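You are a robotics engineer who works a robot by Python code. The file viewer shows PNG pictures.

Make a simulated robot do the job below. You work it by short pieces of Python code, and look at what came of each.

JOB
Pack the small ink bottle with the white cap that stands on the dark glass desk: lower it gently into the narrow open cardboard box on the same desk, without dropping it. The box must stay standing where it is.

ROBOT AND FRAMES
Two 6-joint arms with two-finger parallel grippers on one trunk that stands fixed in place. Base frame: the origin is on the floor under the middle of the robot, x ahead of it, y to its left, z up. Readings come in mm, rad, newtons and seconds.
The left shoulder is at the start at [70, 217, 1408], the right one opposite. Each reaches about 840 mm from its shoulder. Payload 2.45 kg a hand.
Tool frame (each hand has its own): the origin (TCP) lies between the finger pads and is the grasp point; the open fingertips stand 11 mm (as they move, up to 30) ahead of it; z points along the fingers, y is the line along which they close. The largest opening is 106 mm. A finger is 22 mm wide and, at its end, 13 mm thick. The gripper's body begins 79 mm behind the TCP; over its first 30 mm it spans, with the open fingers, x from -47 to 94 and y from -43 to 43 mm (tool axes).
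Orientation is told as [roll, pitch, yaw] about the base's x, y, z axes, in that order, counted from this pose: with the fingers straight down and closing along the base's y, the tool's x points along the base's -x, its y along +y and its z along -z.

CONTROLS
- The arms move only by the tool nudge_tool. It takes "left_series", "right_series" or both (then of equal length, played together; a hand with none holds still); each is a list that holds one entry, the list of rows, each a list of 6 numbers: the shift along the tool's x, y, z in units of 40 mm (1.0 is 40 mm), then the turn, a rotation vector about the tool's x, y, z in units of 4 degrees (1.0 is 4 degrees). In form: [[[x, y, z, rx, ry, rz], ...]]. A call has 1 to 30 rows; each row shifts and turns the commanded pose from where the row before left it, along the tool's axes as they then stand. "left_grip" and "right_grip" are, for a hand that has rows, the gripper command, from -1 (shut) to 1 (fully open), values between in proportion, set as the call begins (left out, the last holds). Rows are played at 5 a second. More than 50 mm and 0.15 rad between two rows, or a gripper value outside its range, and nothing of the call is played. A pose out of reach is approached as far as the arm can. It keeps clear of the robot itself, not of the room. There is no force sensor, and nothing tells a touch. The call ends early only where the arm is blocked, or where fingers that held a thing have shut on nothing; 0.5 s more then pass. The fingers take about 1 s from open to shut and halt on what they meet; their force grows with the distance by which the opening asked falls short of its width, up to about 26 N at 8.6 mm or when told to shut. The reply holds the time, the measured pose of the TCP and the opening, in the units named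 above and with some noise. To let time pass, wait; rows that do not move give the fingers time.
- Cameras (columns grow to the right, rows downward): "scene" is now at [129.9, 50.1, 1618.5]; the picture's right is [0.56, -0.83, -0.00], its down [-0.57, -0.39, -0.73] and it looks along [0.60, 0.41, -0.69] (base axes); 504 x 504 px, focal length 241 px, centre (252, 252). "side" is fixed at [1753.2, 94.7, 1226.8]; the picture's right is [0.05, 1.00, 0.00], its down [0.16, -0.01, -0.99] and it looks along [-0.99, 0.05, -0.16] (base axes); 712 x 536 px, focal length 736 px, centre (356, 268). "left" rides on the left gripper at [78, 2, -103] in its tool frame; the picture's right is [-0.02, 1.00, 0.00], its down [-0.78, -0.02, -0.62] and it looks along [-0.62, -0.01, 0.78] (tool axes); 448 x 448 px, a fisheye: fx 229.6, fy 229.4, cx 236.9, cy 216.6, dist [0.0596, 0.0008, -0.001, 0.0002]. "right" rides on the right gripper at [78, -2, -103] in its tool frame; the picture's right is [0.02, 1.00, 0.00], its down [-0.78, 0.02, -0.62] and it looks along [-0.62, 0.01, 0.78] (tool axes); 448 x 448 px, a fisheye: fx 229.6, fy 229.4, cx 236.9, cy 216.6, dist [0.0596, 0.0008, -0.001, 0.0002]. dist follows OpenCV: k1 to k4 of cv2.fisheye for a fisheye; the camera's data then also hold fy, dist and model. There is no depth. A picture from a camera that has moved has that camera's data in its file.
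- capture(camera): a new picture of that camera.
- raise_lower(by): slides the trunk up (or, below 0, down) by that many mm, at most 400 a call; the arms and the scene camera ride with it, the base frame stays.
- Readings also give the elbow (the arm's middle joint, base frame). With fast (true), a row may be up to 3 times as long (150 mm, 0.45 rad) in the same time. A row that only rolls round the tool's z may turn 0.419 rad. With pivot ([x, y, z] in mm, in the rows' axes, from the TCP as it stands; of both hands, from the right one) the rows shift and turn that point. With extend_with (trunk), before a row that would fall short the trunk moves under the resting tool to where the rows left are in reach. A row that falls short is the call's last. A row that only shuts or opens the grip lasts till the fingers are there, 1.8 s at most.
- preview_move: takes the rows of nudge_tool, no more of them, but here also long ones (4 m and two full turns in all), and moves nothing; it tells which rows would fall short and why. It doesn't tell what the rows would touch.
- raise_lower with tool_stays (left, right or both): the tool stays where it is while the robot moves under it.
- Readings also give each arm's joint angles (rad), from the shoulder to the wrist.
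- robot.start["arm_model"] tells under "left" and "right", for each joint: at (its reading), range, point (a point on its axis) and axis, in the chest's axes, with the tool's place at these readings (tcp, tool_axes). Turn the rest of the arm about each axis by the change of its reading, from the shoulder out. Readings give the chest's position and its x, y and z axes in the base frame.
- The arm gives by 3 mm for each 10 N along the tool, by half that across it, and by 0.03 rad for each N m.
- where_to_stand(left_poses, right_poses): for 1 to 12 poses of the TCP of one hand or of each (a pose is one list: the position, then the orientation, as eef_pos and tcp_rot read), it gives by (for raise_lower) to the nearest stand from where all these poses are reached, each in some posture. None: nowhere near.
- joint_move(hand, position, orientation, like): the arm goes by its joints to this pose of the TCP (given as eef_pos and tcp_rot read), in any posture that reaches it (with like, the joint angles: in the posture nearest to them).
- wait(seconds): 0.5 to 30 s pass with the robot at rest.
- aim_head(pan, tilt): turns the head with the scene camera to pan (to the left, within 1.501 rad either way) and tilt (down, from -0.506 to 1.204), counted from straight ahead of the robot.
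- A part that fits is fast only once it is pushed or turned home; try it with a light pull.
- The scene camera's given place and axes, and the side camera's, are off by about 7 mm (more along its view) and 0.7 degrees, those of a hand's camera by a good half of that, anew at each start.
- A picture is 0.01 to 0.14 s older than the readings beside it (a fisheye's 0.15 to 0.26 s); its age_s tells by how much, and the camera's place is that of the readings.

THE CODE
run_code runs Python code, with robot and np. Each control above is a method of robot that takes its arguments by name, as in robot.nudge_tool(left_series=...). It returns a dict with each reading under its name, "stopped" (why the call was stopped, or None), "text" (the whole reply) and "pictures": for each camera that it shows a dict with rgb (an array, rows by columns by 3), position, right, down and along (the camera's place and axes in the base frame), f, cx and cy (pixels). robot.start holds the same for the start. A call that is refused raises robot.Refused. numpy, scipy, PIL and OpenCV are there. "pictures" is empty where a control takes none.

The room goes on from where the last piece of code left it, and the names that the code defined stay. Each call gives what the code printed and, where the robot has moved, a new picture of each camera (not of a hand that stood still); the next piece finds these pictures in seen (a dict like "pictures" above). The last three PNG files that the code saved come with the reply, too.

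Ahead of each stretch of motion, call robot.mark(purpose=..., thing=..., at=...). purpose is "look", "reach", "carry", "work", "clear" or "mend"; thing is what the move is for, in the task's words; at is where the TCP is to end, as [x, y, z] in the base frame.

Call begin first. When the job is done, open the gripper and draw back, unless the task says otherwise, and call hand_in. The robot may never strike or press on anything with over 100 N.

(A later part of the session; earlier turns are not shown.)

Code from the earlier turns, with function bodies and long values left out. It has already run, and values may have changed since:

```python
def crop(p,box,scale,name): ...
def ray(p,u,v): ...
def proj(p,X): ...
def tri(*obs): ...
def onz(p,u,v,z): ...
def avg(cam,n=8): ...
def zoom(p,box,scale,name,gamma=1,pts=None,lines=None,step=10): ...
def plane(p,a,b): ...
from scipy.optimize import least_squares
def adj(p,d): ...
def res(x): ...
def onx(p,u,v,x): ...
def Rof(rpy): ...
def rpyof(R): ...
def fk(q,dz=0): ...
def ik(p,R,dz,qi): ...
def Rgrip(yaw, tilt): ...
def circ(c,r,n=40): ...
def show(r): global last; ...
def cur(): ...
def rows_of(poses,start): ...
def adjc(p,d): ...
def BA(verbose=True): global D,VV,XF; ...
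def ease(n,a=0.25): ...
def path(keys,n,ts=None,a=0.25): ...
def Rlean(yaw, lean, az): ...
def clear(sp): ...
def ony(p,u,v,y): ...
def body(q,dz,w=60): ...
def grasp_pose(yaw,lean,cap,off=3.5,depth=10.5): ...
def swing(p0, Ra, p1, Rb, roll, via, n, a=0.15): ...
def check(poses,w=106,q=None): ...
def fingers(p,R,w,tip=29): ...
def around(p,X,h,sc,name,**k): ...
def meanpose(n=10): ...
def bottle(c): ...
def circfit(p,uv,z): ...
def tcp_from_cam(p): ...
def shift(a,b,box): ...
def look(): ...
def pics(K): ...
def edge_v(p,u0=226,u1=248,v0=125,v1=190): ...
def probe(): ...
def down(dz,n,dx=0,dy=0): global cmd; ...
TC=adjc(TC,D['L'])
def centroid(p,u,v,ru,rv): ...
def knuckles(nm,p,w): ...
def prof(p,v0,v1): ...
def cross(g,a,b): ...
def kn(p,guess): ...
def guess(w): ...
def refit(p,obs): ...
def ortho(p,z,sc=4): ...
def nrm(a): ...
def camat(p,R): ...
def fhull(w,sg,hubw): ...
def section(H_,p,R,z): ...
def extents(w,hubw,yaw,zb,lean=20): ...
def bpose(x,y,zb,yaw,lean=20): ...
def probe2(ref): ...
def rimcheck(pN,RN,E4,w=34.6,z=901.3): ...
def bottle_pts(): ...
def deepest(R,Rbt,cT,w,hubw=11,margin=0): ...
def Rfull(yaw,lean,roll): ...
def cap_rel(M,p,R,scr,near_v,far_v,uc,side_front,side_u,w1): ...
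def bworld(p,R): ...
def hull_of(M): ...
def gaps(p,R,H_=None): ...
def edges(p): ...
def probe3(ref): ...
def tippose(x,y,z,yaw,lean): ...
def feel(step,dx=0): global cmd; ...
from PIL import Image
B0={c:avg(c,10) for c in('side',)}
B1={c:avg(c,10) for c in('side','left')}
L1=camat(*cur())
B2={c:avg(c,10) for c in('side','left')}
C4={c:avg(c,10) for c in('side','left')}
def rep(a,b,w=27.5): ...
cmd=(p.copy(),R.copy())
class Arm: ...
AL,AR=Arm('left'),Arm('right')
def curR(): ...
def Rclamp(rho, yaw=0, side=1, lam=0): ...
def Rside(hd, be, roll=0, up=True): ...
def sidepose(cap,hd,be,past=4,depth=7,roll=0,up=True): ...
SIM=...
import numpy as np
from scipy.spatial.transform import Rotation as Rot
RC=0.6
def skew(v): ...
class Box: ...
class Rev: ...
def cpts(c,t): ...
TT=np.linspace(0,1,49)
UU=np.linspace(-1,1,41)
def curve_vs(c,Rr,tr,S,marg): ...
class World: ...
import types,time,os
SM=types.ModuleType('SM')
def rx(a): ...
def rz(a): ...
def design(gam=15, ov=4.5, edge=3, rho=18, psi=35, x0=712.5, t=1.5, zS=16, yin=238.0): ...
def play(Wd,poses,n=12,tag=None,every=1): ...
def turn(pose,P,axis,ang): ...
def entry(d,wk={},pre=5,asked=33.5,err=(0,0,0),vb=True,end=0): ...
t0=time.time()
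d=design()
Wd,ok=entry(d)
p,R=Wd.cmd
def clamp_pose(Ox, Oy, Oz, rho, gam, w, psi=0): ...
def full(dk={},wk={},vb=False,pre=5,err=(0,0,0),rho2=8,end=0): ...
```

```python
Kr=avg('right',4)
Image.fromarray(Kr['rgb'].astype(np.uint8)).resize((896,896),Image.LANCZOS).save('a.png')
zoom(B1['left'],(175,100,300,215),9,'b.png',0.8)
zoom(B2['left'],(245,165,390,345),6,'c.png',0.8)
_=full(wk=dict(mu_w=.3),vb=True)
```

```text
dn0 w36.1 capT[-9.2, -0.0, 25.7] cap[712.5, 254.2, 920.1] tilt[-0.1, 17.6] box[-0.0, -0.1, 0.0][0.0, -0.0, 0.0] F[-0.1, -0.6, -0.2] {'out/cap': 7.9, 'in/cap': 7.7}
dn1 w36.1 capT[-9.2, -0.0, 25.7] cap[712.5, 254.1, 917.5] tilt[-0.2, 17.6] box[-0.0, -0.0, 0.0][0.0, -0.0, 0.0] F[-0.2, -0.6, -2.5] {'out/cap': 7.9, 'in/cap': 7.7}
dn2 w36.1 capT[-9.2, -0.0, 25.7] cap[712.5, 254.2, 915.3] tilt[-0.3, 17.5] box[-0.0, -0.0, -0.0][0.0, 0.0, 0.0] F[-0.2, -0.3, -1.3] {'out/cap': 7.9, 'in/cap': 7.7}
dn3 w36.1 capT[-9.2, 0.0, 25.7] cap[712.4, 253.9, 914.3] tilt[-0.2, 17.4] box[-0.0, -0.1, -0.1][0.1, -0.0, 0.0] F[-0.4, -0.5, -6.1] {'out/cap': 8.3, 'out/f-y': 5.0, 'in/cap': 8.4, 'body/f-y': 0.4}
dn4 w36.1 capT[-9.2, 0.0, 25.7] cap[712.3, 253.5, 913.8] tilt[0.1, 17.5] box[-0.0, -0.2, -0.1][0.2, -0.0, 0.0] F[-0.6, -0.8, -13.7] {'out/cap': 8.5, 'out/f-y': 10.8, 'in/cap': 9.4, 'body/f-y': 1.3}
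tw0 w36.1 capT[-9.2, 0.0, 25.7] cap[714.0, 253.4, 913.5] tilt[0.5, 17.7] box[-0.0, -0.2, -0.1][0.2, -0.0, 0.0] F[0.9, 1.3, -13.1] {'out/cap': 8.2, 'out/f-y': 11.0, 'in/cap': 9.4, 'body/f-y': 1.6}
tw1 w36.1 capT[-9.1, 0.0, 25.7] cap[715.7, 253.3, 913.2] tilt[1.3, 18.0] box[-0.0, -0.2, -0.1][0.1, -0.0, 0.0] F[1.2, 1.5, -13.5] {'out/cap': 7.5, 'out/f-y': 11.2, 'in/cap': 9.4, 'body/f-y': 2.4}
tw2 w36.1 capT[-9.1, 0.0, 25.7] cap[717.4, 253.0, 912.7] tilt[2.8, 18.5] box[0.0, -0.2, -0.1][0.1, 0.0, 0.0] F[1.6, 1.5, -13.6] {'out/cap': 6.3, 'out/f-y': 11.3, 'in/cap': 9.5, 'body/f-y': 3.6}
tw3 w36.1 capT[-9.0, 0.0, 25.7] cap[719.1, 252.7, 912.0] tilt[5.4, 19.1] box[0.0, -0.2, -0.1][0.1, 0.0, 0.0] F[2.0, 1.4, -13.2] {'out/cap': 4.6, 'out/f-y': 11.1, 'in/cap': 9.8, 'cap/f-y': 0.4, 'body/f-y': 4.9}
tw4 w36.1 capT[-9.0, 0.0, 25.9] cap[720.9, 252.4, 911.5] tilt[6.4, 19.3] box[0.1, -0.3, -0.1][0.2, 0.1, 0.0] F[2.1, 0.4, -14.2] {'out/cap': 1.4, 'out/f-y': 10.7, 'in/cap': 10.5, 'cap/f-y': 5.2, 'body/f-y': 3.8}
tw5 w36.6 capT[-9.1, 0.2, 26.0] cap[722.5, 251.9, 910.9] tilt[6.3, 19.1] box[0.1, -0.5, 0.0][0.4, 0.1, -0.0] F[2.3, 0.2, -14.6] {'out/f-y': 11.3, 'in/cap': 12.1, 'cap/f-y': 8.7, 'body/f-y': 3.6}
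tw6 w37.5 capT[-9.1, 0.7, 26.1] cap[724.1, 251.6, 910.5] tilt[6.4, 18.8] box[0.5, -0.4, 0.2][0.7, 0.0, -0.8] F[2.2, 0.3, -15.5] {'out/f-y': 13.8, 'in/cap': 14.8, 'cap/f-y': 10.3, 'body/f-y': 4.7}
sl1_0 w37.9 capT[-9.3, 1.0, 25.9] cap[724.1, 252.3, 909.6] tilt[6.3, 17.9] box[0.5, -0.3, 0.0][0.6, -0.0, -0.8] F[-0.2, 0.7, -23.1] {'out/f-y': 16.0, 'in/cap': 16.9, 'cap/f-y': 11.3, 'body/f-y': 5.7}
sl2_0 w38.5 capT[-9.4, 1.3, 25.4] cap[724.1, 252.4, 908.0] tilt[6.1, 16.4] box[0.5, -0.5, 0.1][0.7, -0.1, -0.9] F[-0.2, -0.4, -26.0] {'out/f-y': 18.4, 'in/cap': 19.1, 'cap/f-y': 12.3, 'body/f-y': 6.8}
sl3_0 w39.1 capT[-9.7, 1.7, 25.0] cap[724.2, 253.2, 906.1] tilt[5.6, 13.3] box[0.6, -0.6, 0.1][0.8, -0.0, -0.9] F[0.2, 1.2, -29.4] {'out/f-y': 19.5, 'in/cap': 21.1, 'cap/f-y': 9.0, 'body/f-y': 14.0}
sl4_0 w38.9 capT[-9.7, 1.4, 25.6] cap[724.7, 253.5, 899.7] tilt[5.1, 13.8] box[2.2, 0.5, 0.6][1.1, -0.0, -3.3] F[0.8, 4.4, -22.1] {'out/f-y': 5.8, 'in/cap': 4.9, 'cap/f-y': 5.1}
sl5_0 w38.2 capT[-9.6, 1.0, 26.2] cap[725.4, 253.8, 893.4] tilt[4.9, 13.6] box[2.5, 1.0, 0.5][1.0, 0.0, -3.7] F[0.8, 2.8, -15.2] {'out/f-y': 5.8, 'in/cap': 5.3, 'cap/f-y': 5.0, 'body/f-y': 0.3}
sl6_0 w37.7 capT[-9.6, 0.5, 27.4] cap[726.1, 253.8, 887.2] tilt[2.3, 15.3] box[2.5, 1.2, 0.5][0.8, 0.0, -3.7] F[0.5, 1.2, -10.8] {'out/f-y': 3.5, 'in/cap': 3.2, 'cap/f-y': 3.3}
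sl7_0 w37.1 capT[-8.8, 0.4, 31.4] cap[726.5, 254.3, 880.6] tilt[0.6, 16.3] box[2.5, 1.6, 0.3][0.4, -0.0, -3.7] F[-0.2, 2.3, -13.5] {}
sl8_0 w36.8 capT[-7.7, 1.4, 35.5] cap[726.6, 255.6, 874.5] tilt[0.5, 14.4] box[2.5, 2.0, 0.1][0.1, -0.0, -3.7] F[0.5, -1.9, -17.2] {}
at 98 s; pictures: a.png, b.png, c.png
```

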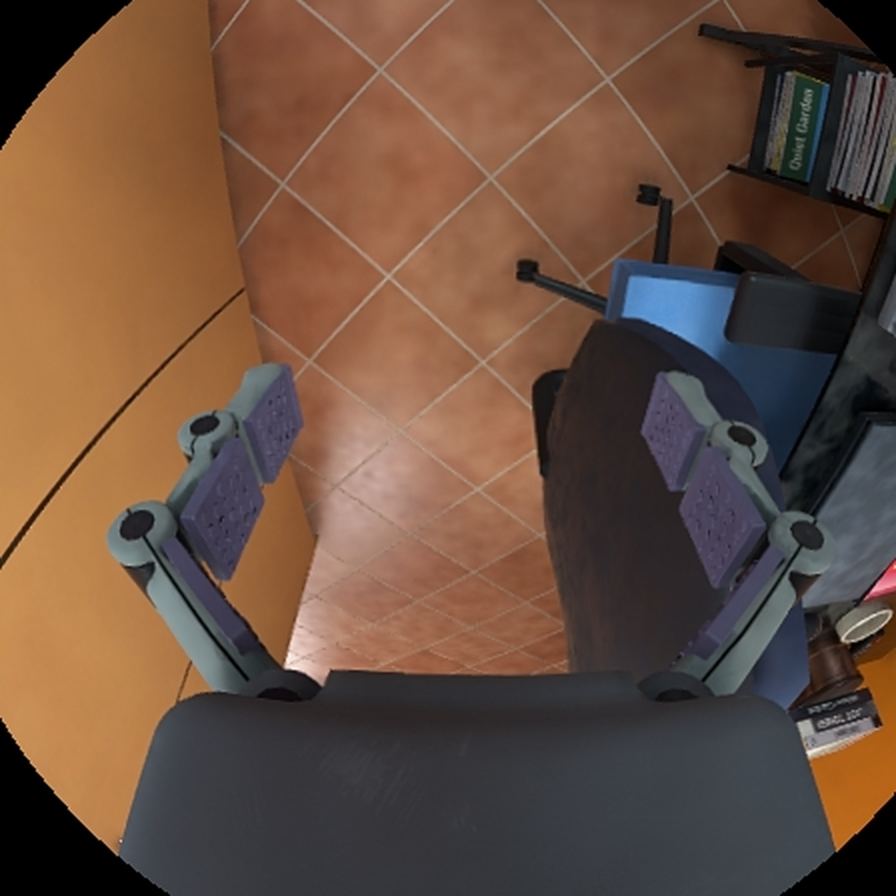

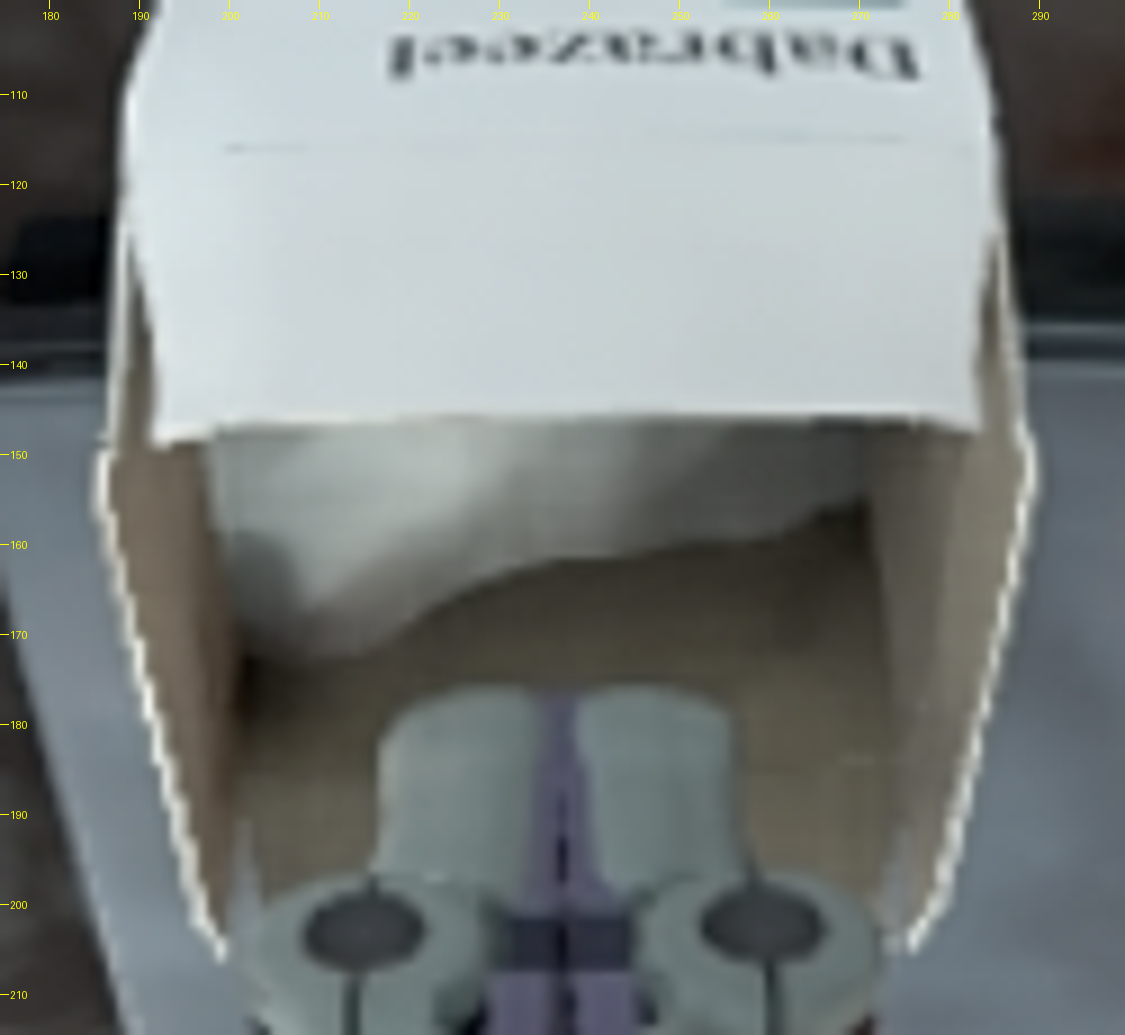

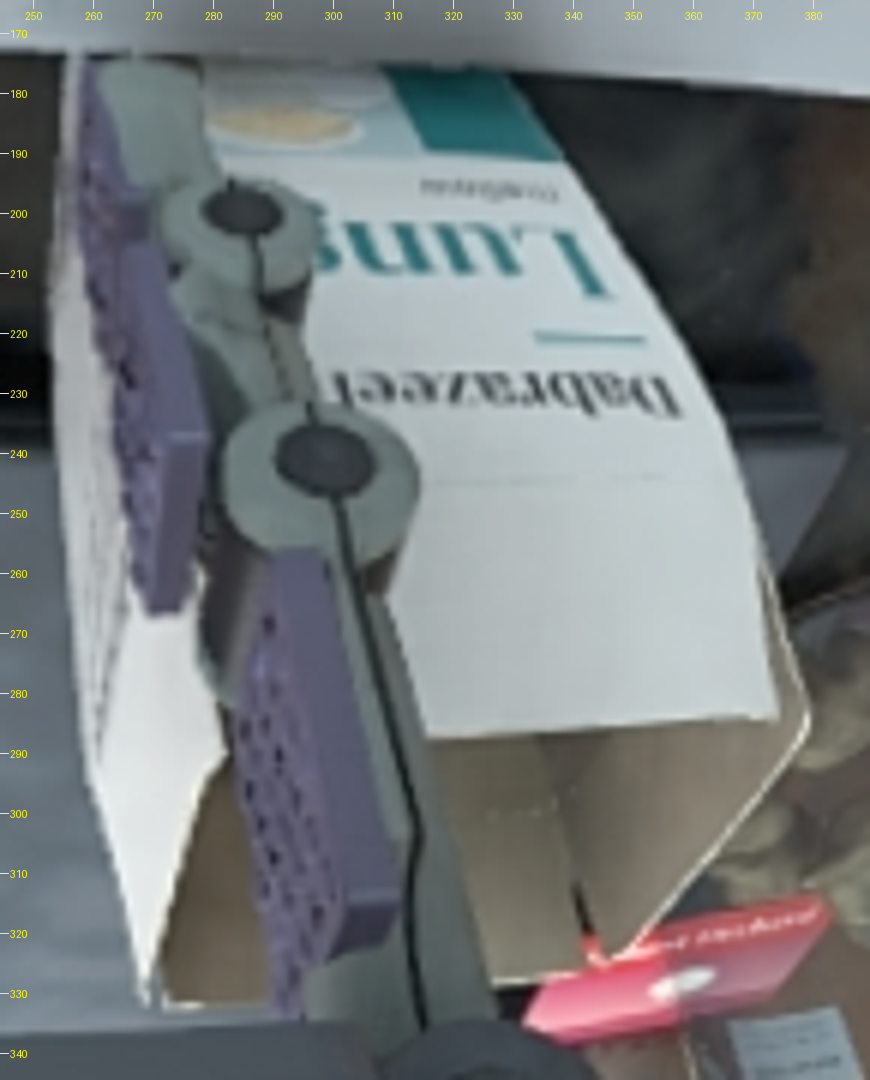

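```python
print([onz(L1,u,v,901.7).round(1).tolist() for u,v in[(186,152),(187.3,162),(190,174),(192.5,184),(195.5,195),(199,205)]])
print([onz(L1,u,v,901.7).round(1).tolist() for u,v in[(192,149),(210,146.7),(237,145.8),(283,147)]])
print(onx(TC,215.5,176,11),onx(TC,258,175.5,11),onx(TC,209,174.7,9.5))
def ry(a): return Rot.from_euler('y',a,degrees=True).as_matrix()
def design(gam=18,ov=4.5,edge=3.5,rho=18,psi=31,x0=713.5,t=1.5,zS=16,yin=238.,tau=4,capT_=None,zt=30):
    Rg=Rgrip(0,-gam)
    if capT_ is None: capT_=np.array([-11+edge,0,zt])+Rg.T@[0,0,ov]
    Rb=rx(rho)@ry(tau);Rh=Rb@Rgrip(psi,-gam)
    nw=np.array([0,1,-2/31.2]);nw/=np.linalg.norm(nw);rim=np.array([0,yin,901.7])
    def f(v):
        cap=np.array([x0,v[0],v[1]]);S=cap+Rb@[0,-22.8,-zS];P=cap+Rh@(np.array([v[2],-18,zt])-capT_)
        q=Rb.T@(rim+[x0,0,0]-cap);gapc=-q[1]-18.15
        return [min((S-rim)@nw,gapc),P[1]-(yin-t),P[2]-901.7]
    o=least_squares(f,[258,915,4]);cap=np.array([x0,*o.x[:2]]);PT_=np.array([o.x[2],-18,zt])
    return dict(capT=capT_,Rb=Rb,Rh=Rh,cap=cap,p=cap-Rh@capT_,PT=PT_,P=cap+Rh@(PT_-capT_),corner=cap+Rh@(np.array([11,-18,zt])-capT_),gam=gam-tau,rho=rho,psi=psi)
def full(dk={},wk={},vb=False,pre=4.5,err=(0,0,0),rho2=7,end=0):
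    t=wk.get('t',1.5)
    d=design(**dk);Wd,ok=entry(d,wk,pre=pre,vb=vb,err=err,end=end,asked=34.1)
    log=[Wd.info('twist')];fm=0
    if not ok or Wd.w<36.3: return log
    O=Wd.cmd[0]+Wd.cmd[1]@[0,-Wd.w/2,30]
    yo=lambda z:236-t+2*np.clip((z-871)/31,0,1)+.4
    z=O[2]
    for i in range(1,45):
        z-=(2 if i<3 else 1 if i<7 else 3);rho=np.interp(i,[2,6],[d['rho'],rho2]);gam=np.interp(i,[7,20],[d['gam'],10.5]);x=np.interp(i,[6,30],[O[0],721.5])
        if Wd.asked<35 and Wd.w>39+t: Wd.asked=36.5+t
        ok=play(Wd,[clamp_pose(x,yo(z+4),z,rho,gam,Wd.w)],8,f'sl{i}_' if vb and (i<11 or i%6==0) else None);fm=max(fm,-Wd.Fh[2])
        if not ok or (Wd.H[0]+Wd.H[1]@[0,0,30])[2]<800 or Wd.Fh[2]<-50: break
    log.append(Wd.info(f'end fmax{fm:.0f}'));return log
d=design();print(d)
full(vb=True)
for kw in(dict(wk=dict(t=3)),dict(wk=dict(zS=13)),dict(wk=dict(zS=19,cone=True)),dict(wk=dict(mu_w=.3)),dict(wk=dict(mu_w=1.,mu_pw=1.)),dict(wk=dict(mu_d=.2)),dict(wk=dict(mu_p=.45,mu_pw=.5)),dict(err=(0,1.5,0)),dict(err=(0,-2,0))):
    print(kw)
    for l in full(**kw): print('   ',l[:230])
```

```text
-y': 9.5, 'in/cap': 7.7, 'body/f-y': 1.9}
tw1 w36.1 capT[-8.9, 0.0, 25.7] cap[716.4, 253.3, 913.9] tilt[-2.8, 18.0] box[-0.0, -0.2, -0.1][0.2, -0.0, 0.0] F[1.1, 0.9, -12.5] {'out/cap': 5.2, 'out/f-y': 9.8, 'in/cap': 8.0, 'body/f-y': 2.8}
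tw2 w36.1 capT[-8.8, 0.0, 25.7] cap[717.9, 253.0, 913.4] tilt[-1.7, 18.3] box[-0.0, -0.2, -0.1][0.2, -0.0, 0.0] F[1.3, 0.6, -13.3] {'out/cap': 3.9, 'out/f-y': 10.0, 'in/cap': 8.4, 'body/f-y': 4.3}
tw3 w36.1 capT[-8.8, 0.0, 25.8] cap[719.4, 252.7, 912.6] tilt[-0.0, 19.0] box[0.0, -0.2, -0.1][0.2, 0.0, 0.0] F[1.6, 0.4, -13.4] {'out/cap': 2.5, 'out/f-y': 9.4, 'in/cap': 8.2, 'body/f-y': 5.3}
tw4 w36.2 capT[-8.8, 0.0, 26.0] cap[720.9, 252.3, 911.8] tilt[1.1, 19.3] box[0.1, -0.3, -0.1][0.2, 0.1, 0.0] F[1.7, 0.1, -13.3] {'out/f-y': 9.0, 'in/cap': 8.7, 'cap/f-y': 3.0, 'body/f-y': 5.1}
tw5 w36.8 capT[-8.8, 0.4, 25.9] cap[722.3, 252.0, 911.3] tilt[1.5, 18.8] box[0.1, -0.5, 0.0][0.4, 0.0, -0.0] F[2.0, -0.0, -13.6] {'out/f-y': 9.4, 'in/cap': 10.9, 'cap/f-y': 4.0, 'body/f-y': 6.3}
tw6 w37.8 capT[-8.8, 0.9, 26.0] cap[723.7, 251.8, 911.0] tilt[2.4, 18.5] box[0.1, -0.7, 0.1][0.5, 0.0, -0.0] F[1.8, -0.1, -14.8] {'out/f-y': 12.3, 'in/cap': 14.2, 'cap/f-y': 5.1, 'body/f-y': 8.3}
sl1_0 w38.0 capT[-8.8, 1.0, 25.8] cap[723.6, 252.7, 910.8] tilt[2.6, 17.9] box[0.0, -0.3, -0.2][0.2, -0.0, -0.1] F[-0.3, 0.9, -21.0] {'out/f-y': 13.9, 'in/cap': 15.1, 'cap/f-y': 4.8, 'body/f-y': 9.2}
sl2_0 w38.4 capT[-8.9, 1.3, 25.5] cap[723.6, 252.9, 909.8] tilt[2.5, 16.9] box[0.0, -0.4, -0.2][0.3, -0.0, -0.1] F[-0.3, -0.7, -23.7] {'out/f-y': 15.1, 'in/cap': 17.0, 'cap/f-y': 5.0, 'body/f-y': 10.7}
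sl3_0 w38.6 capT[-8.9, 1.3, 25.6] cap[723.6, 253.7, 907.9] tilt[2.5, 14.9] box[0.0, -0.4, -0.2][0.3, -0.0, -0.1] F[-0.3, 2.2, -23.0] {'out/f-y': 15.3, 'in/cap': 16.5, 'cap/f-y': 3.9, 'body/f-y': 11.2}
sl4_0 w38.7 capT[-8.9, 1.4, 25.7] cap[723.6, 254.4, 906.1] tilt[2.4, 12.6] box[0.1, -0.4, -0.2][0.3, -0.0, -0.2] F[-0.3, 2.1, -23.1] {'out/f-y': 15.4, 'in/cap': 16.6, 'cap/f-y': 1.9, 'body/f-y': 14.2}
sl5_0 w38.4 capT[-8.8, 1.2, 26.4] cap[723.7, 254.8, 902.8] tilt[2.4, 11.8] box[0.1, -0.3, -0.2][0.2, -0.0, -0.2] F[0.0, 2.6, -21.2] {'out/f-y': 14.5, 'in/cap': 14.0, 'cap/f-y': 2.7, 'body/f-y': 10.0}
sl6_0 w37.9 capT[-8.6, 0.8, 27.2] cap[723.8, 254.8, 899.3] tilt[2.3, 11.7] box[0.1, -0.2, -0.1][0.1, -0.0, -0.2] F[0.1, 3.4, -18.4] {'out/f-y': 13.1, 'in/cap': 11.6, 'cap/f-y': 1.7, 'body/f-y': 8.8}
sl7_0 w37.8 capT[-8.6, 0.8, 27.3] cap[723.9, 254.6, 896.3] tilt[2.3, 11.7] box[0.1, -0.2, -0.1][0.1, 0.0, -0.2] F[0.5, 0.1, -19.2] {'out/f-y': 12.8, 'in/cap': 12.1, 'cap/f-y': 1.8, 'body/f-y': 9.2}
sl8_0 w37.8 capT[-8.6, 0.8, 27.2] cap[724.1, 254.4, 893.2] tilt[2.0, 11.7] box[0.2, -0.2, -0.1][0.1, 0.0, -0.2] F[0.9, 0.2, -19.0] {'out/f-y': 12.7, 'in/cap': 12.1, 'cap/f-y': 1.8, 'body/f-y': 9.2}
sl9_0 w38.5 capT[-8.7, 1.2, 26.6] cap[724.2, 254.7, 891.8] tilt[1.7, 9.7] box[0.2, -0.3, -0.2][0.3, 0.0, -0.3] F[1.0, -1.1, -21.7] {'out/f-y': 14.3, 'in/cap': 15.6, 'body/f-y': 11.7, 'body/w-y': 3.4}
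sl10_0 w39.4 capT[-8.9, 1.8, 25.8] cap[724.3, 255.3, 890.7] tilt[1.4, 7.0] box[0.2, -0.6, -0.1][0.4, 0.0, -0.3] F[1.0, -1.4, -25.1] {'out/f-y': 17.2, 'in/cap': 18.7, 'body/f-y': 12.5, 'body/w-y': 5.6}
sl12_0 w41.2 capT[-9.2, 2.9, 24.1] cap[724.6, 256.6, 888.4] tilt[0.9, 1.4] box[0.3, -0.8, -0.1][0.6, 0.1, -0.4] F[1.0, -0.9, -31.2] {'out/f-y': 22.5, 'in/cap': 23.9, 'body/f-y': 13.9, 'body/w-y': 10.8}
sl18_0 w42.2 capT[-8.5, 3.4, 23.4] cap[725.6, 258.0, 867.6] tilt[0.1, 0.6] box[0.3, -0.3, -0.2][0.2, 0.0, -0.5] F[0.8, -0.4, -20.4] {'out/w-y': 12.9, 'in/cap': 13.9, 'body/w-y': 13.2}
sl24_0 w42.2 capT[-7.9, 3.5, 23.2] cap[726.2, 258.0, 849.5] tilt[-0.2, 0.6] box[0.4, -0.3, -0.2][0.2, 0.0, -0.5] F[0.5, -0.5, -20.2] {'out/w-y': 12.7, 'in/cap': 13.9, 'body/w-y': 13.1}
sl30_0 w42.2 capT[-7.3, 3.5, 23.0] cap[726.8, 258.0, 831.6] tilt[-0.4, 0.6] box[0.4, -0.3, -0.2][0.2, 0.0, -0.6] F[0.6, -0.6, -20.1] {'out/w-y': 12.6, 'in/cap': 13.8, 'body/w-y': 13.0}
sl36_0 w42.1 capT[-7.2, 3.5, 22.9] cap[726.8, 258.0, 813.6] tilt[-0.4, 0.6] box[0.4, -0.3, -0.2][0.2, 0.0, -0.6] F[-0.3, -0.7, -20.1] {'out/w-y': 12.5, 'in/cap': 13.9, 'body/w-y': 13.1}
{'wk': {'t': 3}}
    twist w38.7 capT[-8.6, 1.4, 26.2] cap[723.6, 252.2, 912.4] tilt[3.8, 19.2] box[-0.1, -0.4, -0.2][0.3, -0.1, -0.1] F[0.8, -0.1, -20.0] {'out/f-y': 15.5, 'in/cap': 17.8, 'cap/f-y': 6.7, 'body/f-y': 10.0}
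    end fmax36 w43.7 capT[-7.8, 4.2, 22.9] cap[727.4, 257.9, 807.9] tilt[0.6, 0.6] box[0.5, -0.3, -0.2][0.2, 0.0, -0.7] F[-0.3, -0.5, -20.3] {'out/w-y': 12.8, 'in/cap': 13.9, 'body/w-y': 13.2}
{'wk': {'zS': 13}}
    twist w37.7 capT[-8.7, 0.8, 26.7] cap[723.8, 251.9, 910.2] tilt[4.0, 20.6] box[0.5, -0.9, -0.0][0.4, -0.0, -0.7] F[1.6, -0.1, -14.5] {'out/f-y': 11.7, 'in/cap': 13.5, 'cap/f-y': 3.7, 'body/f-y': 8.7}
    end fmax28 w42.2 capT[-8.0, 3.5, 23.3] cap[727.7, 257.6, 807.7] tilt[0.3, 0.4] box[0.9, -0.7, -0.2][0.2, 0.0, -1.3] F[-0.2, 1.3, -20.7] {'out/w-y': 13.8, 'in/cap': 13.1, 'body/w-y': 12.4}
{'wk': {'zS': 19, 'cone': True}}
    twist w37.8 capT[-8.7, 1.0, 25.3] cap[723.4, 251.7, 911.8] tilt[-0.8, 16.5] box[0.1, -0.7, 0.1][0.6, 0.0, -0.0] F[2.1, -0.1, -15.0] {'out/f-y': 12.4, 'in/cap': 14.4, 'cap/f-y': 6.3, 'body/f-y': 7.3}
    end fmax32 w42.1 capT[-5.8, 3.5, 22.4] cap[725.3, 258.0, 807.7] tilt[-1.1, 0.8] box[0.4, -0.3, -0.1][0.2, 0.0, -0.6] F[-0.3, -0.9, -19.7] {'out/w-y': 12.1, 'in/cap': 13.6, 'body/w-y': 13.0}
{'wk': {'mu_w': 0.3}}
    twist w37.7 capT[-8.8, 0.8, 26.1] cap[723.7, 251.8, 910.6] tilt[3.8, 18.8] box[0.1, -0.6, 0.1][0.6, 0.0, -0.2] F[2.0, 0.3, -13.7] {'out/f-y': 12.5, 'in/cap': 13.5, 'cap/f-y': 9.6, 'body/f-y': 4.1}
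    end fmax24 w37.8 capT[-9.2, 0.5, 26.6] cap[729.5, 253.5, 805.1] tilt[-0.9, 14.6] box[1.3, 0.2, -0.2][0.2, 0.1, -1.7] F[-0.5, -3.0, -23.8] {'out/w-y': 9.4, 'in/cap': 15.9, 'body/w-y': 8.5, 'body/floor': 14.3}
{'wk': {'mu_w': 1.0, 'mu_pw': 1.0}}
    twist w38.2 capT[-9.3, 1.2, 25.7] cap[724.0, 251.8, 913.1] tilt[-2.6, 17.2] box[-0.1, -0.9, 0.1][0.7, -0.1, -0.0] F[0.9, -0.4, -20.7] {'out/f-y': 13.9, 'in/cap': 16.8, 'body/f-y': 13.6}
    end fmax49 w43.7 capT[-11.9, 4.4, 14.0] cap[729.3, 258.3, 816.3] tilt[-3.1, -0.6] box[0.5, -0.6, -0.3][0.3, 0.1, -0.6] F[0.6, -1.1, -36.8] {'out/w-y': 16.7, 'in/cap': 13.6, 'in/body': 11.3, 'body/w-y': 17.9}
{'wk': {'mu_d': 0.2}}
    twist w37.0 capT[-8.9, 0.5, 25.8] cap[723.8, 251.3, 910.9] tilt[2.2, 18.0] box[2.6, -1.5, -0.1][0.2, -0.0, -4.1] F[1.6, 0.4, -14.0] {'out/f-y': 10.1, 'in/cap': 11.0, 'cap/f-y': 3.9, 'body/f-y': 6.5}
    end fmax30 w42.2 capT[-8.9, 3.4, 23.4] cap[728.7, 257.4, 807.9] tilt[-0.9, 0.5] box[3.1, -0.5, -0.2][0.1, 0.1, -3.9] F[-0.1, 1.8, -20.5] {'out/w-y': 13.9, 'in/cap': 12.6, 'body/w-y': 12.0}
{'wk': {'mu_p': 0.45, 'mu_pw': 0.5}}
    twist w37.3 capT[-9.0, 0.6, 25.8] cap[723.8, 251.6, 910.3] tilt[4.1, 17.9] box[2.4, 0.4, 0.7][1.5, 0.0, -3.6] F[2.4, 0.0, -11.6] {'out/f-y': 9.8, 'in/cap': 11.7, 'cap/f-y': 3.5, 'body/f-y': 7.4}
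    end fmax23 w42.2 capT[-14.3, 3.9, 14.3] cap[731.7, 257.9, 817.1] tilt[1.0, 1.9] box[3.0, 0.2, 0.8][1.7, 0.2, -3.8] F[3.3, -3.8, -18.5] {'out/w-y': 10.6, 'in/cap': 15.1, 'in/body': 6.7, 'body/w-y': 14.6, 'body/wf': 3.6}
{'err': (0, 1.5, 0)}
    twist w37.7 capT[-8.7, 0.9, 26.0] cap[723.6, 252.9, 911.2] tilt[1.1, 18.4] box[-0.0, -0.1, -0.1][0.1, -0.0, -0.0] F[1.4, 1.7, -15.4] {'out/f-y': 13.3, 'in/cap': 13.3, 'cap/f-y': 5.0, 'body/f-y': 7.6}
    end fmax31 w42.1 capT[-6.7, 3.5, 22.8] cap[726.3, 258.1, 807.7] tilt[-1.1, 0.6] box[0.4, -0.2, -0.2][0.2, 0.0, -0.6] F[-0.3, -1.0, -19.9] {'out/w-y': 12.2, 'in/cap': 13.8, 'body/w-y': 13.2}
{'err': (0, -2, 0)}
    twist w37.8 capT[-8.8, 0.9, 26.1] cap[723.7, 249.8, 910.9] tilt[2.6, 18.8] box[0.1, -1.6, 0.6][1.3, 0.0, -0.0] F[1.8, 0.1, -14.7] {'out/f-y': 12.2, 'in/cap': 14.1, 'cap/f-y': 4.7, 'body/f-y': 8.5}
    end fmax31 w42.2 capT[-7.2, 3.5, 22.9] cap[726.9, 258.0, 807.7] tilt[-0.3, 0.6] box[0.4, -0.3, -0.2][0.2, 0.0, -0.6] F[-0.3, -0.7, -20.1] {'out/w-y': 12.5, 'in/cap': 13.9, 'body/w-y': 13.1}
at 98 s; pictures: none, as the robot has not moved
```

```python
print([onz(L1,u,v,901.7).round(1).tolist() for u,v in[(186,152),(187.3,162),(190,174),(192.5,184),(195.5,195),(199,205)]])
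print([onz(L1,u,v,901.7).round(1).tolist() for u,v in[(192,149),(210,146.7),(237,145.8),(283,147)]])
print(onx(TC,215.5,176,11),onx(TC,258,175.5,11),onx(TC,209,174.7,9.5))
p,R=cur()
capN=cap_rel(C4,p,R,[(379.5,383.5),(406.3,382.7)],130.3,185,236.8,390.4,389.5,42.6)
d=design(ov=5.5)
Rp=Rgrip(15,-18);PS={'pick':(capN-Rp@d['capT'],Rp),'over':(d['p']+[0,15,55],d['Rh']),'hook':(d['p'],d['Rh']),'twist':turn((d['p'],d['Rh']),d['P'],d['Rb'][:,2],-31),'mid':clamp_pose(719,235,850,7,11,42),'end':clamp_pose(721.5,235,790,5,10.5,42),'end2':clamp_pose(721.5,235,790,0,9,42)}
for cz in(1216,1156,1136):
    for k,(p_,R_) in PS.items():
        q,e=AL.ik(p_,R_,cz);print(cz,k,p_,q,round(e,1))
print(d['corner'],d['P'],d['PT'])
```

```text
[[692.3, 238.5, 901.7], [701.1, 237.9, 901.7], [712.7, 237.9, 901.7], [723.2, 238.0, 901.7], [736.0, 238.3, 901.7], [748.9, 239.3, 901.7]]
[[690.1, 243.0, 901.7], [688.9, 255.1, 901.7], [689.0, 272.7, 901.7], [690.2, 303.1, 901.7]]
[ 11.   -13.85  31.78] [11.   14.12 31.16] [  9.5  -18.77  36.71]
side off [ 0.25 -0.91] res [ 0.14 -0.16 -0.05 -0.05  0.07] cap [615.59 212.73 833.01] in tool [27.77  0.5  20.69] corner rel cap [16.7   0.25 -9.43]
1216 pick [599.74 208.48 853.72] [ 0.44 -0.07  0.    1.53 -0.15 -1.67  0.24] 0.0
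1216 over [700.92 254.61 990.36] [ 1.06 -0.11  0.    0.85 -0.55 -1.71  0.46] 0.0
1216 hook [700.92 239.61 935.36] [ 1.01 -0.14  0.    0.77 -0.56 -1.61  0.54] 0.0
1216 twist [709.59 244.21 936.22] [ 1.   -0.07  0.    0.84 -0.35 -1.6  -0.04] 0.0
1216 mid [713.28 252.25 881.79] [ 1.07  0.02  0.    0.58 -0.11 -1.45 -0.02] 0.0
1216 end [716.03 253.35 821.22] [ 1.18  0.03  0.    0.19 -0.07 -1.16 -0.01] 5.6
1216 end2 [716.81 256.   819.63] [ 1.18  0.06  0.    0.19  0.04 -1.18 -0.07] 10.6
1156 pick [599.74 208.48 853.72] [ 0.52 -0.08  0.    1.61 -0.16 -1.83  0.22] 0.0
1156 over [700.92 254.61 990.36] [ 1.16 -0.11  0.    0.86 -0.55 -1.81  0.41] 0.0
1156 hook [700.92 239.61 935.36] [ 1.08 -0.14  0.    0.84 -0.56 -1.73  0.48] 0.0
1156 twist [709.59 244.21 936.22] [ 1.08 -0.07  0.    0.89 -0.36 -1.71 -0.08] 0.0
1156 mid [713.28 252.25 881.79] [ 1.1   0.02  0.    0.71 -0.11 -1.61 -0.04] 0.0
1156 end [716.03 253.35 821.22] [ 1.12  0.03  0.    0.49 -0.07 -1.42 -0.03] 0.0
1156 end2 [716.81 256.   819.63] [ 1.28  0.06  0.    0.19  0.03 -1.31 -0.07] 0.2
1136 pick [599.74 208.48 853.72] [ 0.56 -0.08  0.    1.63 -0.17 -1.88  0.22] 0.0
1136 over [700.92 254.61 990.36] [ 1.2  -0.11  0.    0.85 -0.55 -1.83  0.4 ] 0.0
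1136 hook [700.92 239.61 935.36] [ 1.11 -0.14  0.    0.84 -0.56 -1.76  0.46] 0.0
1136 twist [709.59 244.21 936.22] [ 1.11 -0.07  0.    0.89 -0.36 -1.75 -0.09] 0.0
1136 mid [713.28 252.25 881.79] [ 1.12  0.02  0.    0.73 -0.11 -1.65 -0.05] 0.0
1136 end [716.03 253.35 821.22] [ 1.11  0.03  0.    0.56 -0.07 -1.49 -0.04] 0.0
1136 end2 [716.81 256.   819.63] [ 1.2   0.07  0.    0.39  0.03 -1.44 -0.06] 0.0
[706.92 234.37 899.56] [711.5 236.5 901.7] [  5.52 -18.    30.  ]
at 98 s; pictures: none, as the robot has not moved
```

```python
DK=dict(gam=17,ov=5,edge=3.2)
d=design(**DK);print(d['capT'],d['corner'])
Rp=Rgrip(15,-17);pP=capN-Rp@d['capT']
poses=path([[*cmd[0],2.4,0],[632,212,861,5,-4],[610,209.5,862,12,-13],[*(pP+[0,0,4]),15,-17]],8,a=0.35)
rows=rows_of(poses,cmd);print(robot.preview_move(left_series=[rows])['text']);check(poses,54)
robot.mark(purpose='mend',thing='small ink bottle with the white cap',at=[float(v) for v in pP])
r=robot.nudge_tool(left_series=[[[0]*6]+rows],left_grip=54/53-1);show(r);cmd=poses[-1];print(cmd[0])
if r['stopped'] is None:
    r=robot.raise_lower(by=-60,tool_stays='left');show(r);print(r['right_eef_pos'])
```

```text
[-9.26  0.   25.22] [706.64 233.89 899.23]
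every row is in reach
ikerr 0.0 q [0.46, -0.07, 0.0, 1.53, -0.15, -1.71, 0.24] {'head': 211, 'rods': 253, 'base': 285, 'shelf': 335, 'figs': 361, 'dark': 375, 'jar': 248, 'box': 30, 'cab': 177}
stopped None | t 100.8 | pos [600.6, 211.1, 856.8] rot [0.002, -0.294, 0.222] w 54.1 q [0.457, -0.058, 0.0, 1.529, -0.124, -1.695, 0.204] elbow [228.5, 199.2, 964.8] chest [5.6, 0.4, 1217.0]
[599.91 208.53 858.42]
stopped None | t 102.3 | pos [601.0, 210.2, 858.3] rot [0.002, -0.294, 0.22] w 54.1 q [0.539, -0.063, 0.0, 1.604, -0.131, -1.85, 0.188] elbow [249.7, 197.8, 918.3] chest [4.1, -0.2, 1158.0]
[641.0, -217.3, 902.4]
at 102 s; pictures: scene, right, left, side
```

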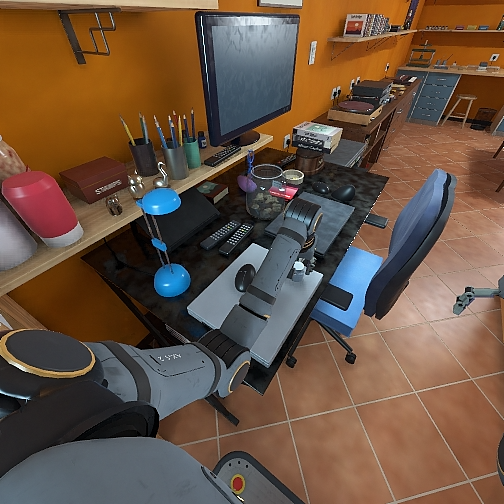

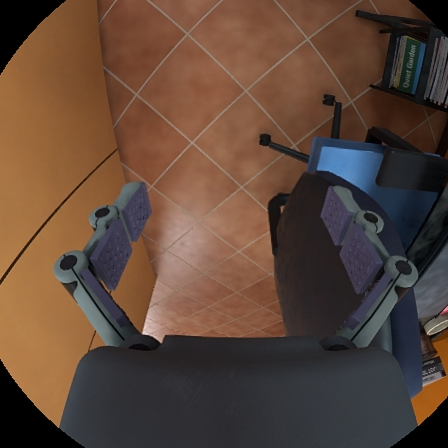

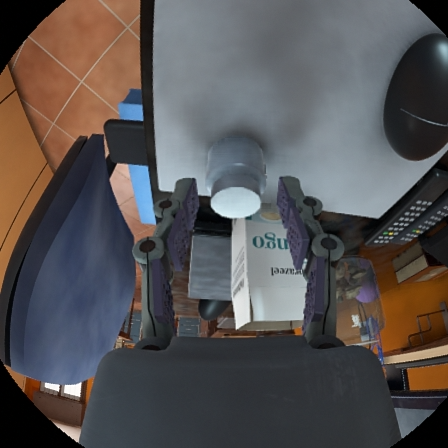

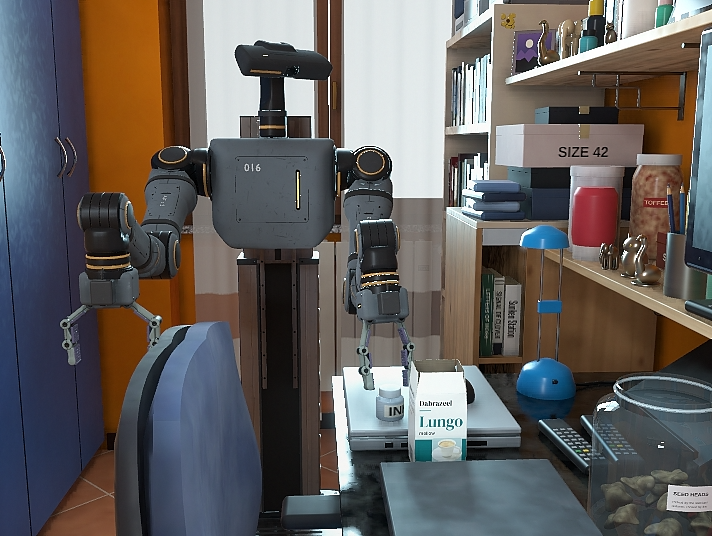

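```python
cmd=cur()
E1={c:avg(c,10) for c in('side','left')}
print('bottle',shift(C4['side'],E1['side'],(378,404,402,424)),'box',shift(B0['side'],E1['side'],(417,398,464,458)))
zoom(E1['left'],(160,120,315,235),7,'a.png',1.0)
zoom(E1['side'],(350,335,425,430),11,'b.png',1.3)
knuckles('k',E1['left'],54.)
```

```text
bottle (-0.01, 0.26, 0.905) box (0.0, 0.0, 1.0)
k 54.0 [(-12.64, 12.9, 79.54), (-13.57, 13.66, 81.23)]
at 102 s; pictures: a.png, b.png
```

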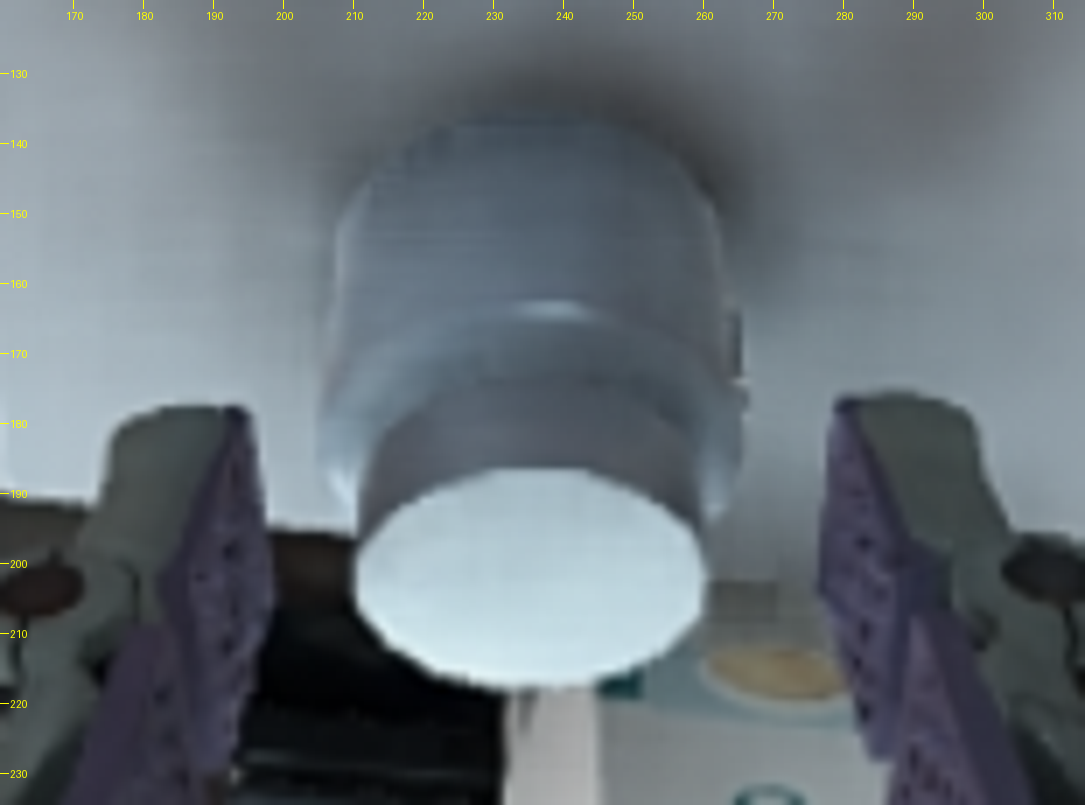

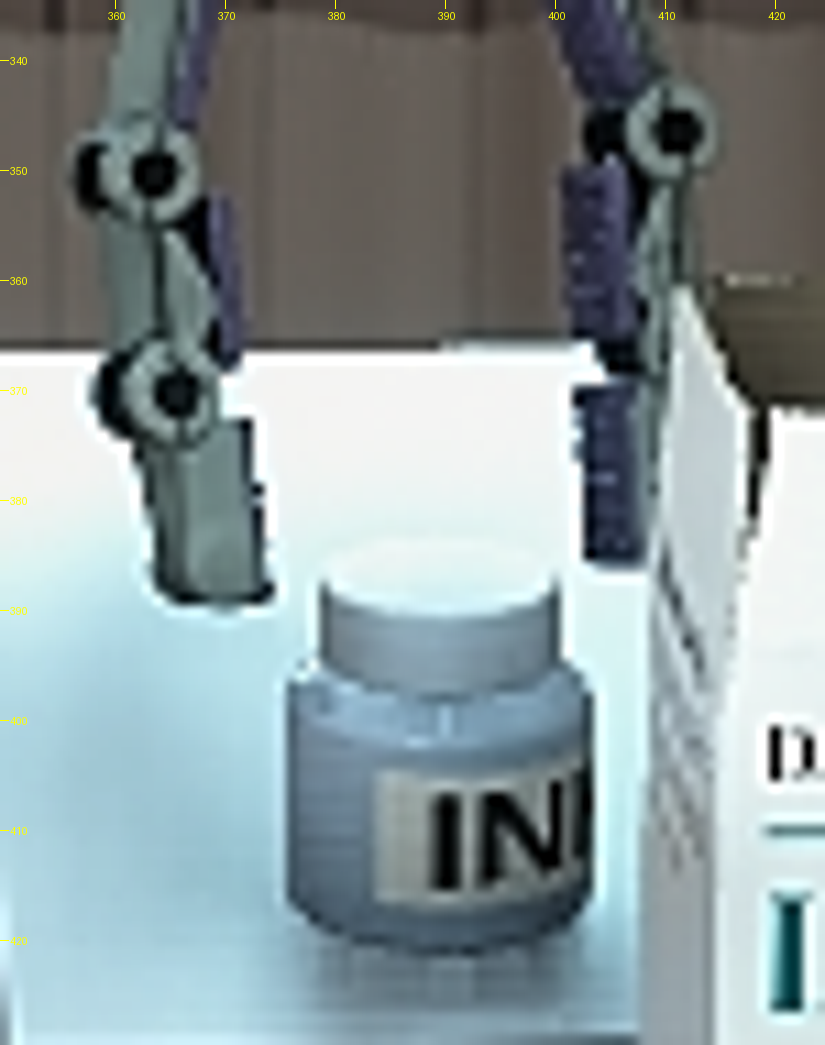

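```python
def dzw(w): return np.sqrt(47.3**2-((w-27.5)/2)**2)-47.3
def cap_rel2(M,p,R,scr,near_v,far_v,uc,side_front,side_u,w):
    Sx=adjc(M['side'],D['S']);pts=[p+R@[-12.5,sg*(w+(25.7 if k==1 else 27.25))/2,(.7 if k==1 else -31.5)+dzw(w)] for sg,k,_,_ in scr]
    dd=np.array([s[2:] for s in scr])-proj(Sx,pts);off=dd.mean(0);Lx=camat(p,R)
    def f(c):
        a=proj(Lx,circ(c,17.4,180));b=proj(Sx,circ(c,17.4,180))+off
        return [a[:,1].min()-near_v,a[:,1].max()-far_v,(a[:,0].min()+a[:,0].max())/2-uc,2*(b[:,1].max()-side_front),((b[:,0].min()+b[:,0].max())/2-side_u)]
    o=least_squares(f,p+R@[-9,0,28]);print('side off',dd.round(1).tolist(),'res',o.fun,'cap',o.x,'in tool',R.T@(o.x-p));return o.x
p,R=cur()
cc=cap_rel2(E1,p,R,[(-1,1,365.5,370.4),(-1,2,363.5,350.3),(1,2,411,346.5)],186.4,218,235.3,390.7,389.4,53.9)
pad=lambda w,sg,z=30:[np.array([(11,sg*w/2,6+dzw(w)),(11,sg*w/2,z+dzw(w)),(-11,sg*w/2,z+dzw(w)),(-11,sg*w/2,6+dzw(w))])]
T_=dict(TC);T_['rgb']=E1['left']['rgb']
zoom(T_,(165,168,215,235),15,'a.png',0.8,lines=pad(53.9,-1))
zoom(T_,(260,168,310,235),15,'b.png',0.8,lines=pad(53.9,1))
print(onx(TC,*centroid(E1['left'],165,203.5,9,6),12.5),dzw(53.9))
```

```text
side off [[-0.2, -0.9], [-0.1, -0.9], [-0.1, -0.9]] res [ 0.42 -0.55  0.   -0.08 -0.03] cap [618.32 212.8  833.5 ] in tool [-9.53 -1.3  28.79]
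[ 12.5  -39.64  -0.75] -1.8791897914623306
at 102 s; pictures: a.png, b.png
```

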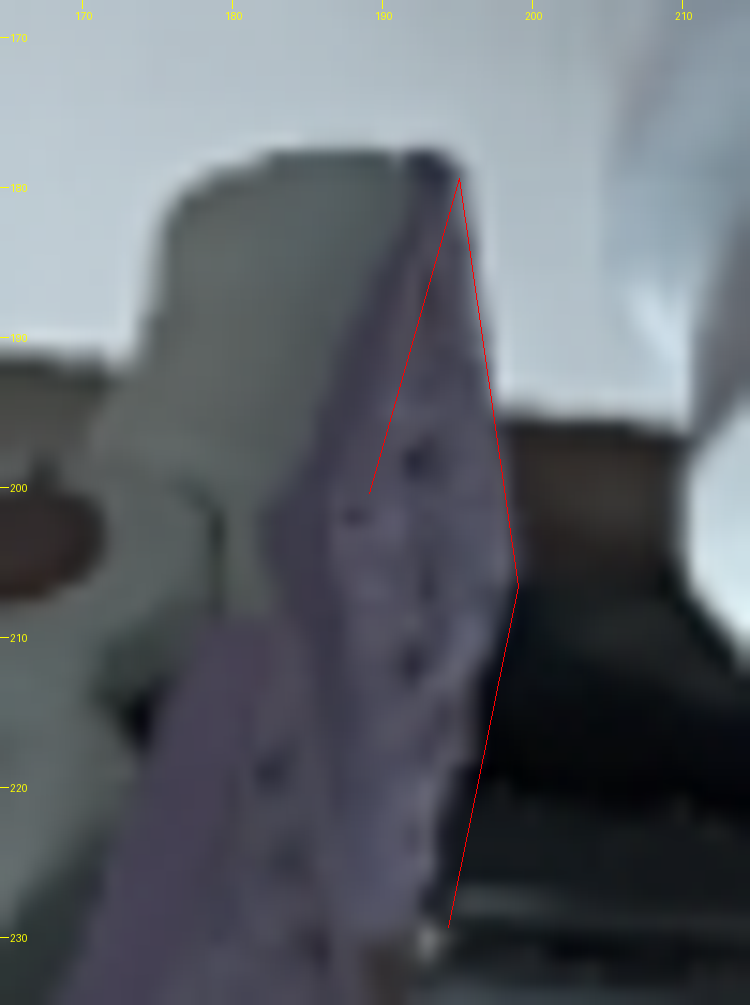

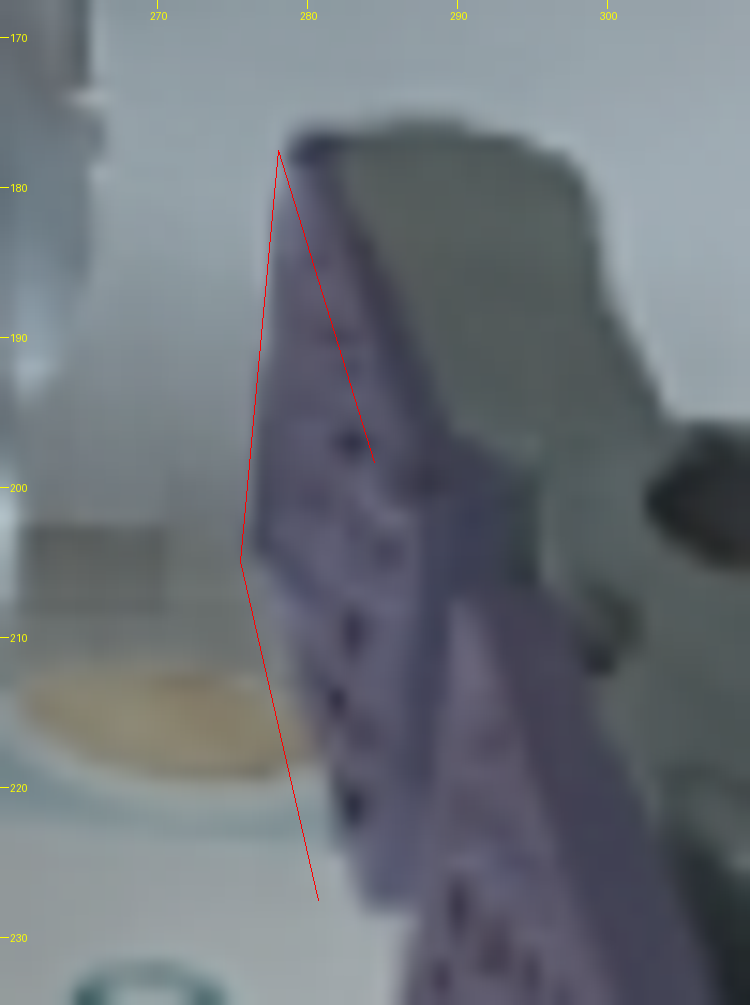

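```python
mv=np.array([-.6,-1.2,3.6])
poses=[(cmd[0]+cmd[1]@(mv*t),cmd[1]) for t in(.5,1)];rows=rows_of(poses,cmd)
robot.mark(purpose='reach',thing='small ink bottle with the white cap',at=[float(v) for v in poses[-1][0]])
r=robot.nudge_tool(left_series=[rows],left_grip=42/53-1);show(r);cmd=poses[-1];print(cmd[0])
r=robot.nudge_tool(left_series=[[[0]*6]*3],left_grip=34.0/53-1);show(r)
E2={c:avg(c,10) for c in('side','left')}
print('bottle',shift(E1['side'],E2['side'],(378,404,402,424)))
T_['rgb']=E2['left']['rgb']
zoom(T_,(180,125,295,235),9,'a.png',1.0)
zoom(E2['side'],(350,335,425,430),11,'b.png',1.3)
knuckles('k',E2['left'],36.)
```

```text
stopped None | t 103.2 | pos [602.0, 209.3, 854.5] rot [0.002, -0.294, 0.22] w 41.9 q [0.539, -0.065, 0.0, 1.592, -0.133, -1.84, 0.19] elbow [249.7, 197.8, 918.3] chest [4.2, -0.2, 1158.0]
[602.84 209.39 855.03]
stopped None | t 104.4 | pos [601.8, 208.9, 854.6] rot [0.002, -0.292, 0.22] w 35.6 q [0.539, -0.065, 0.0, 1.592, -0.133, -1.841, 0.19] elbow [246.2, 197.0, 919.5] chest [4.2, -0.2, 1158.0]
bottle (0.15, -0.09, 0.993)
k 36.0 [(-12.25, 12.65, 60.9), (-13.18, 13.34, 62.51)]
at 104 s; pictures: scene, left, side, a.png, b.png
```

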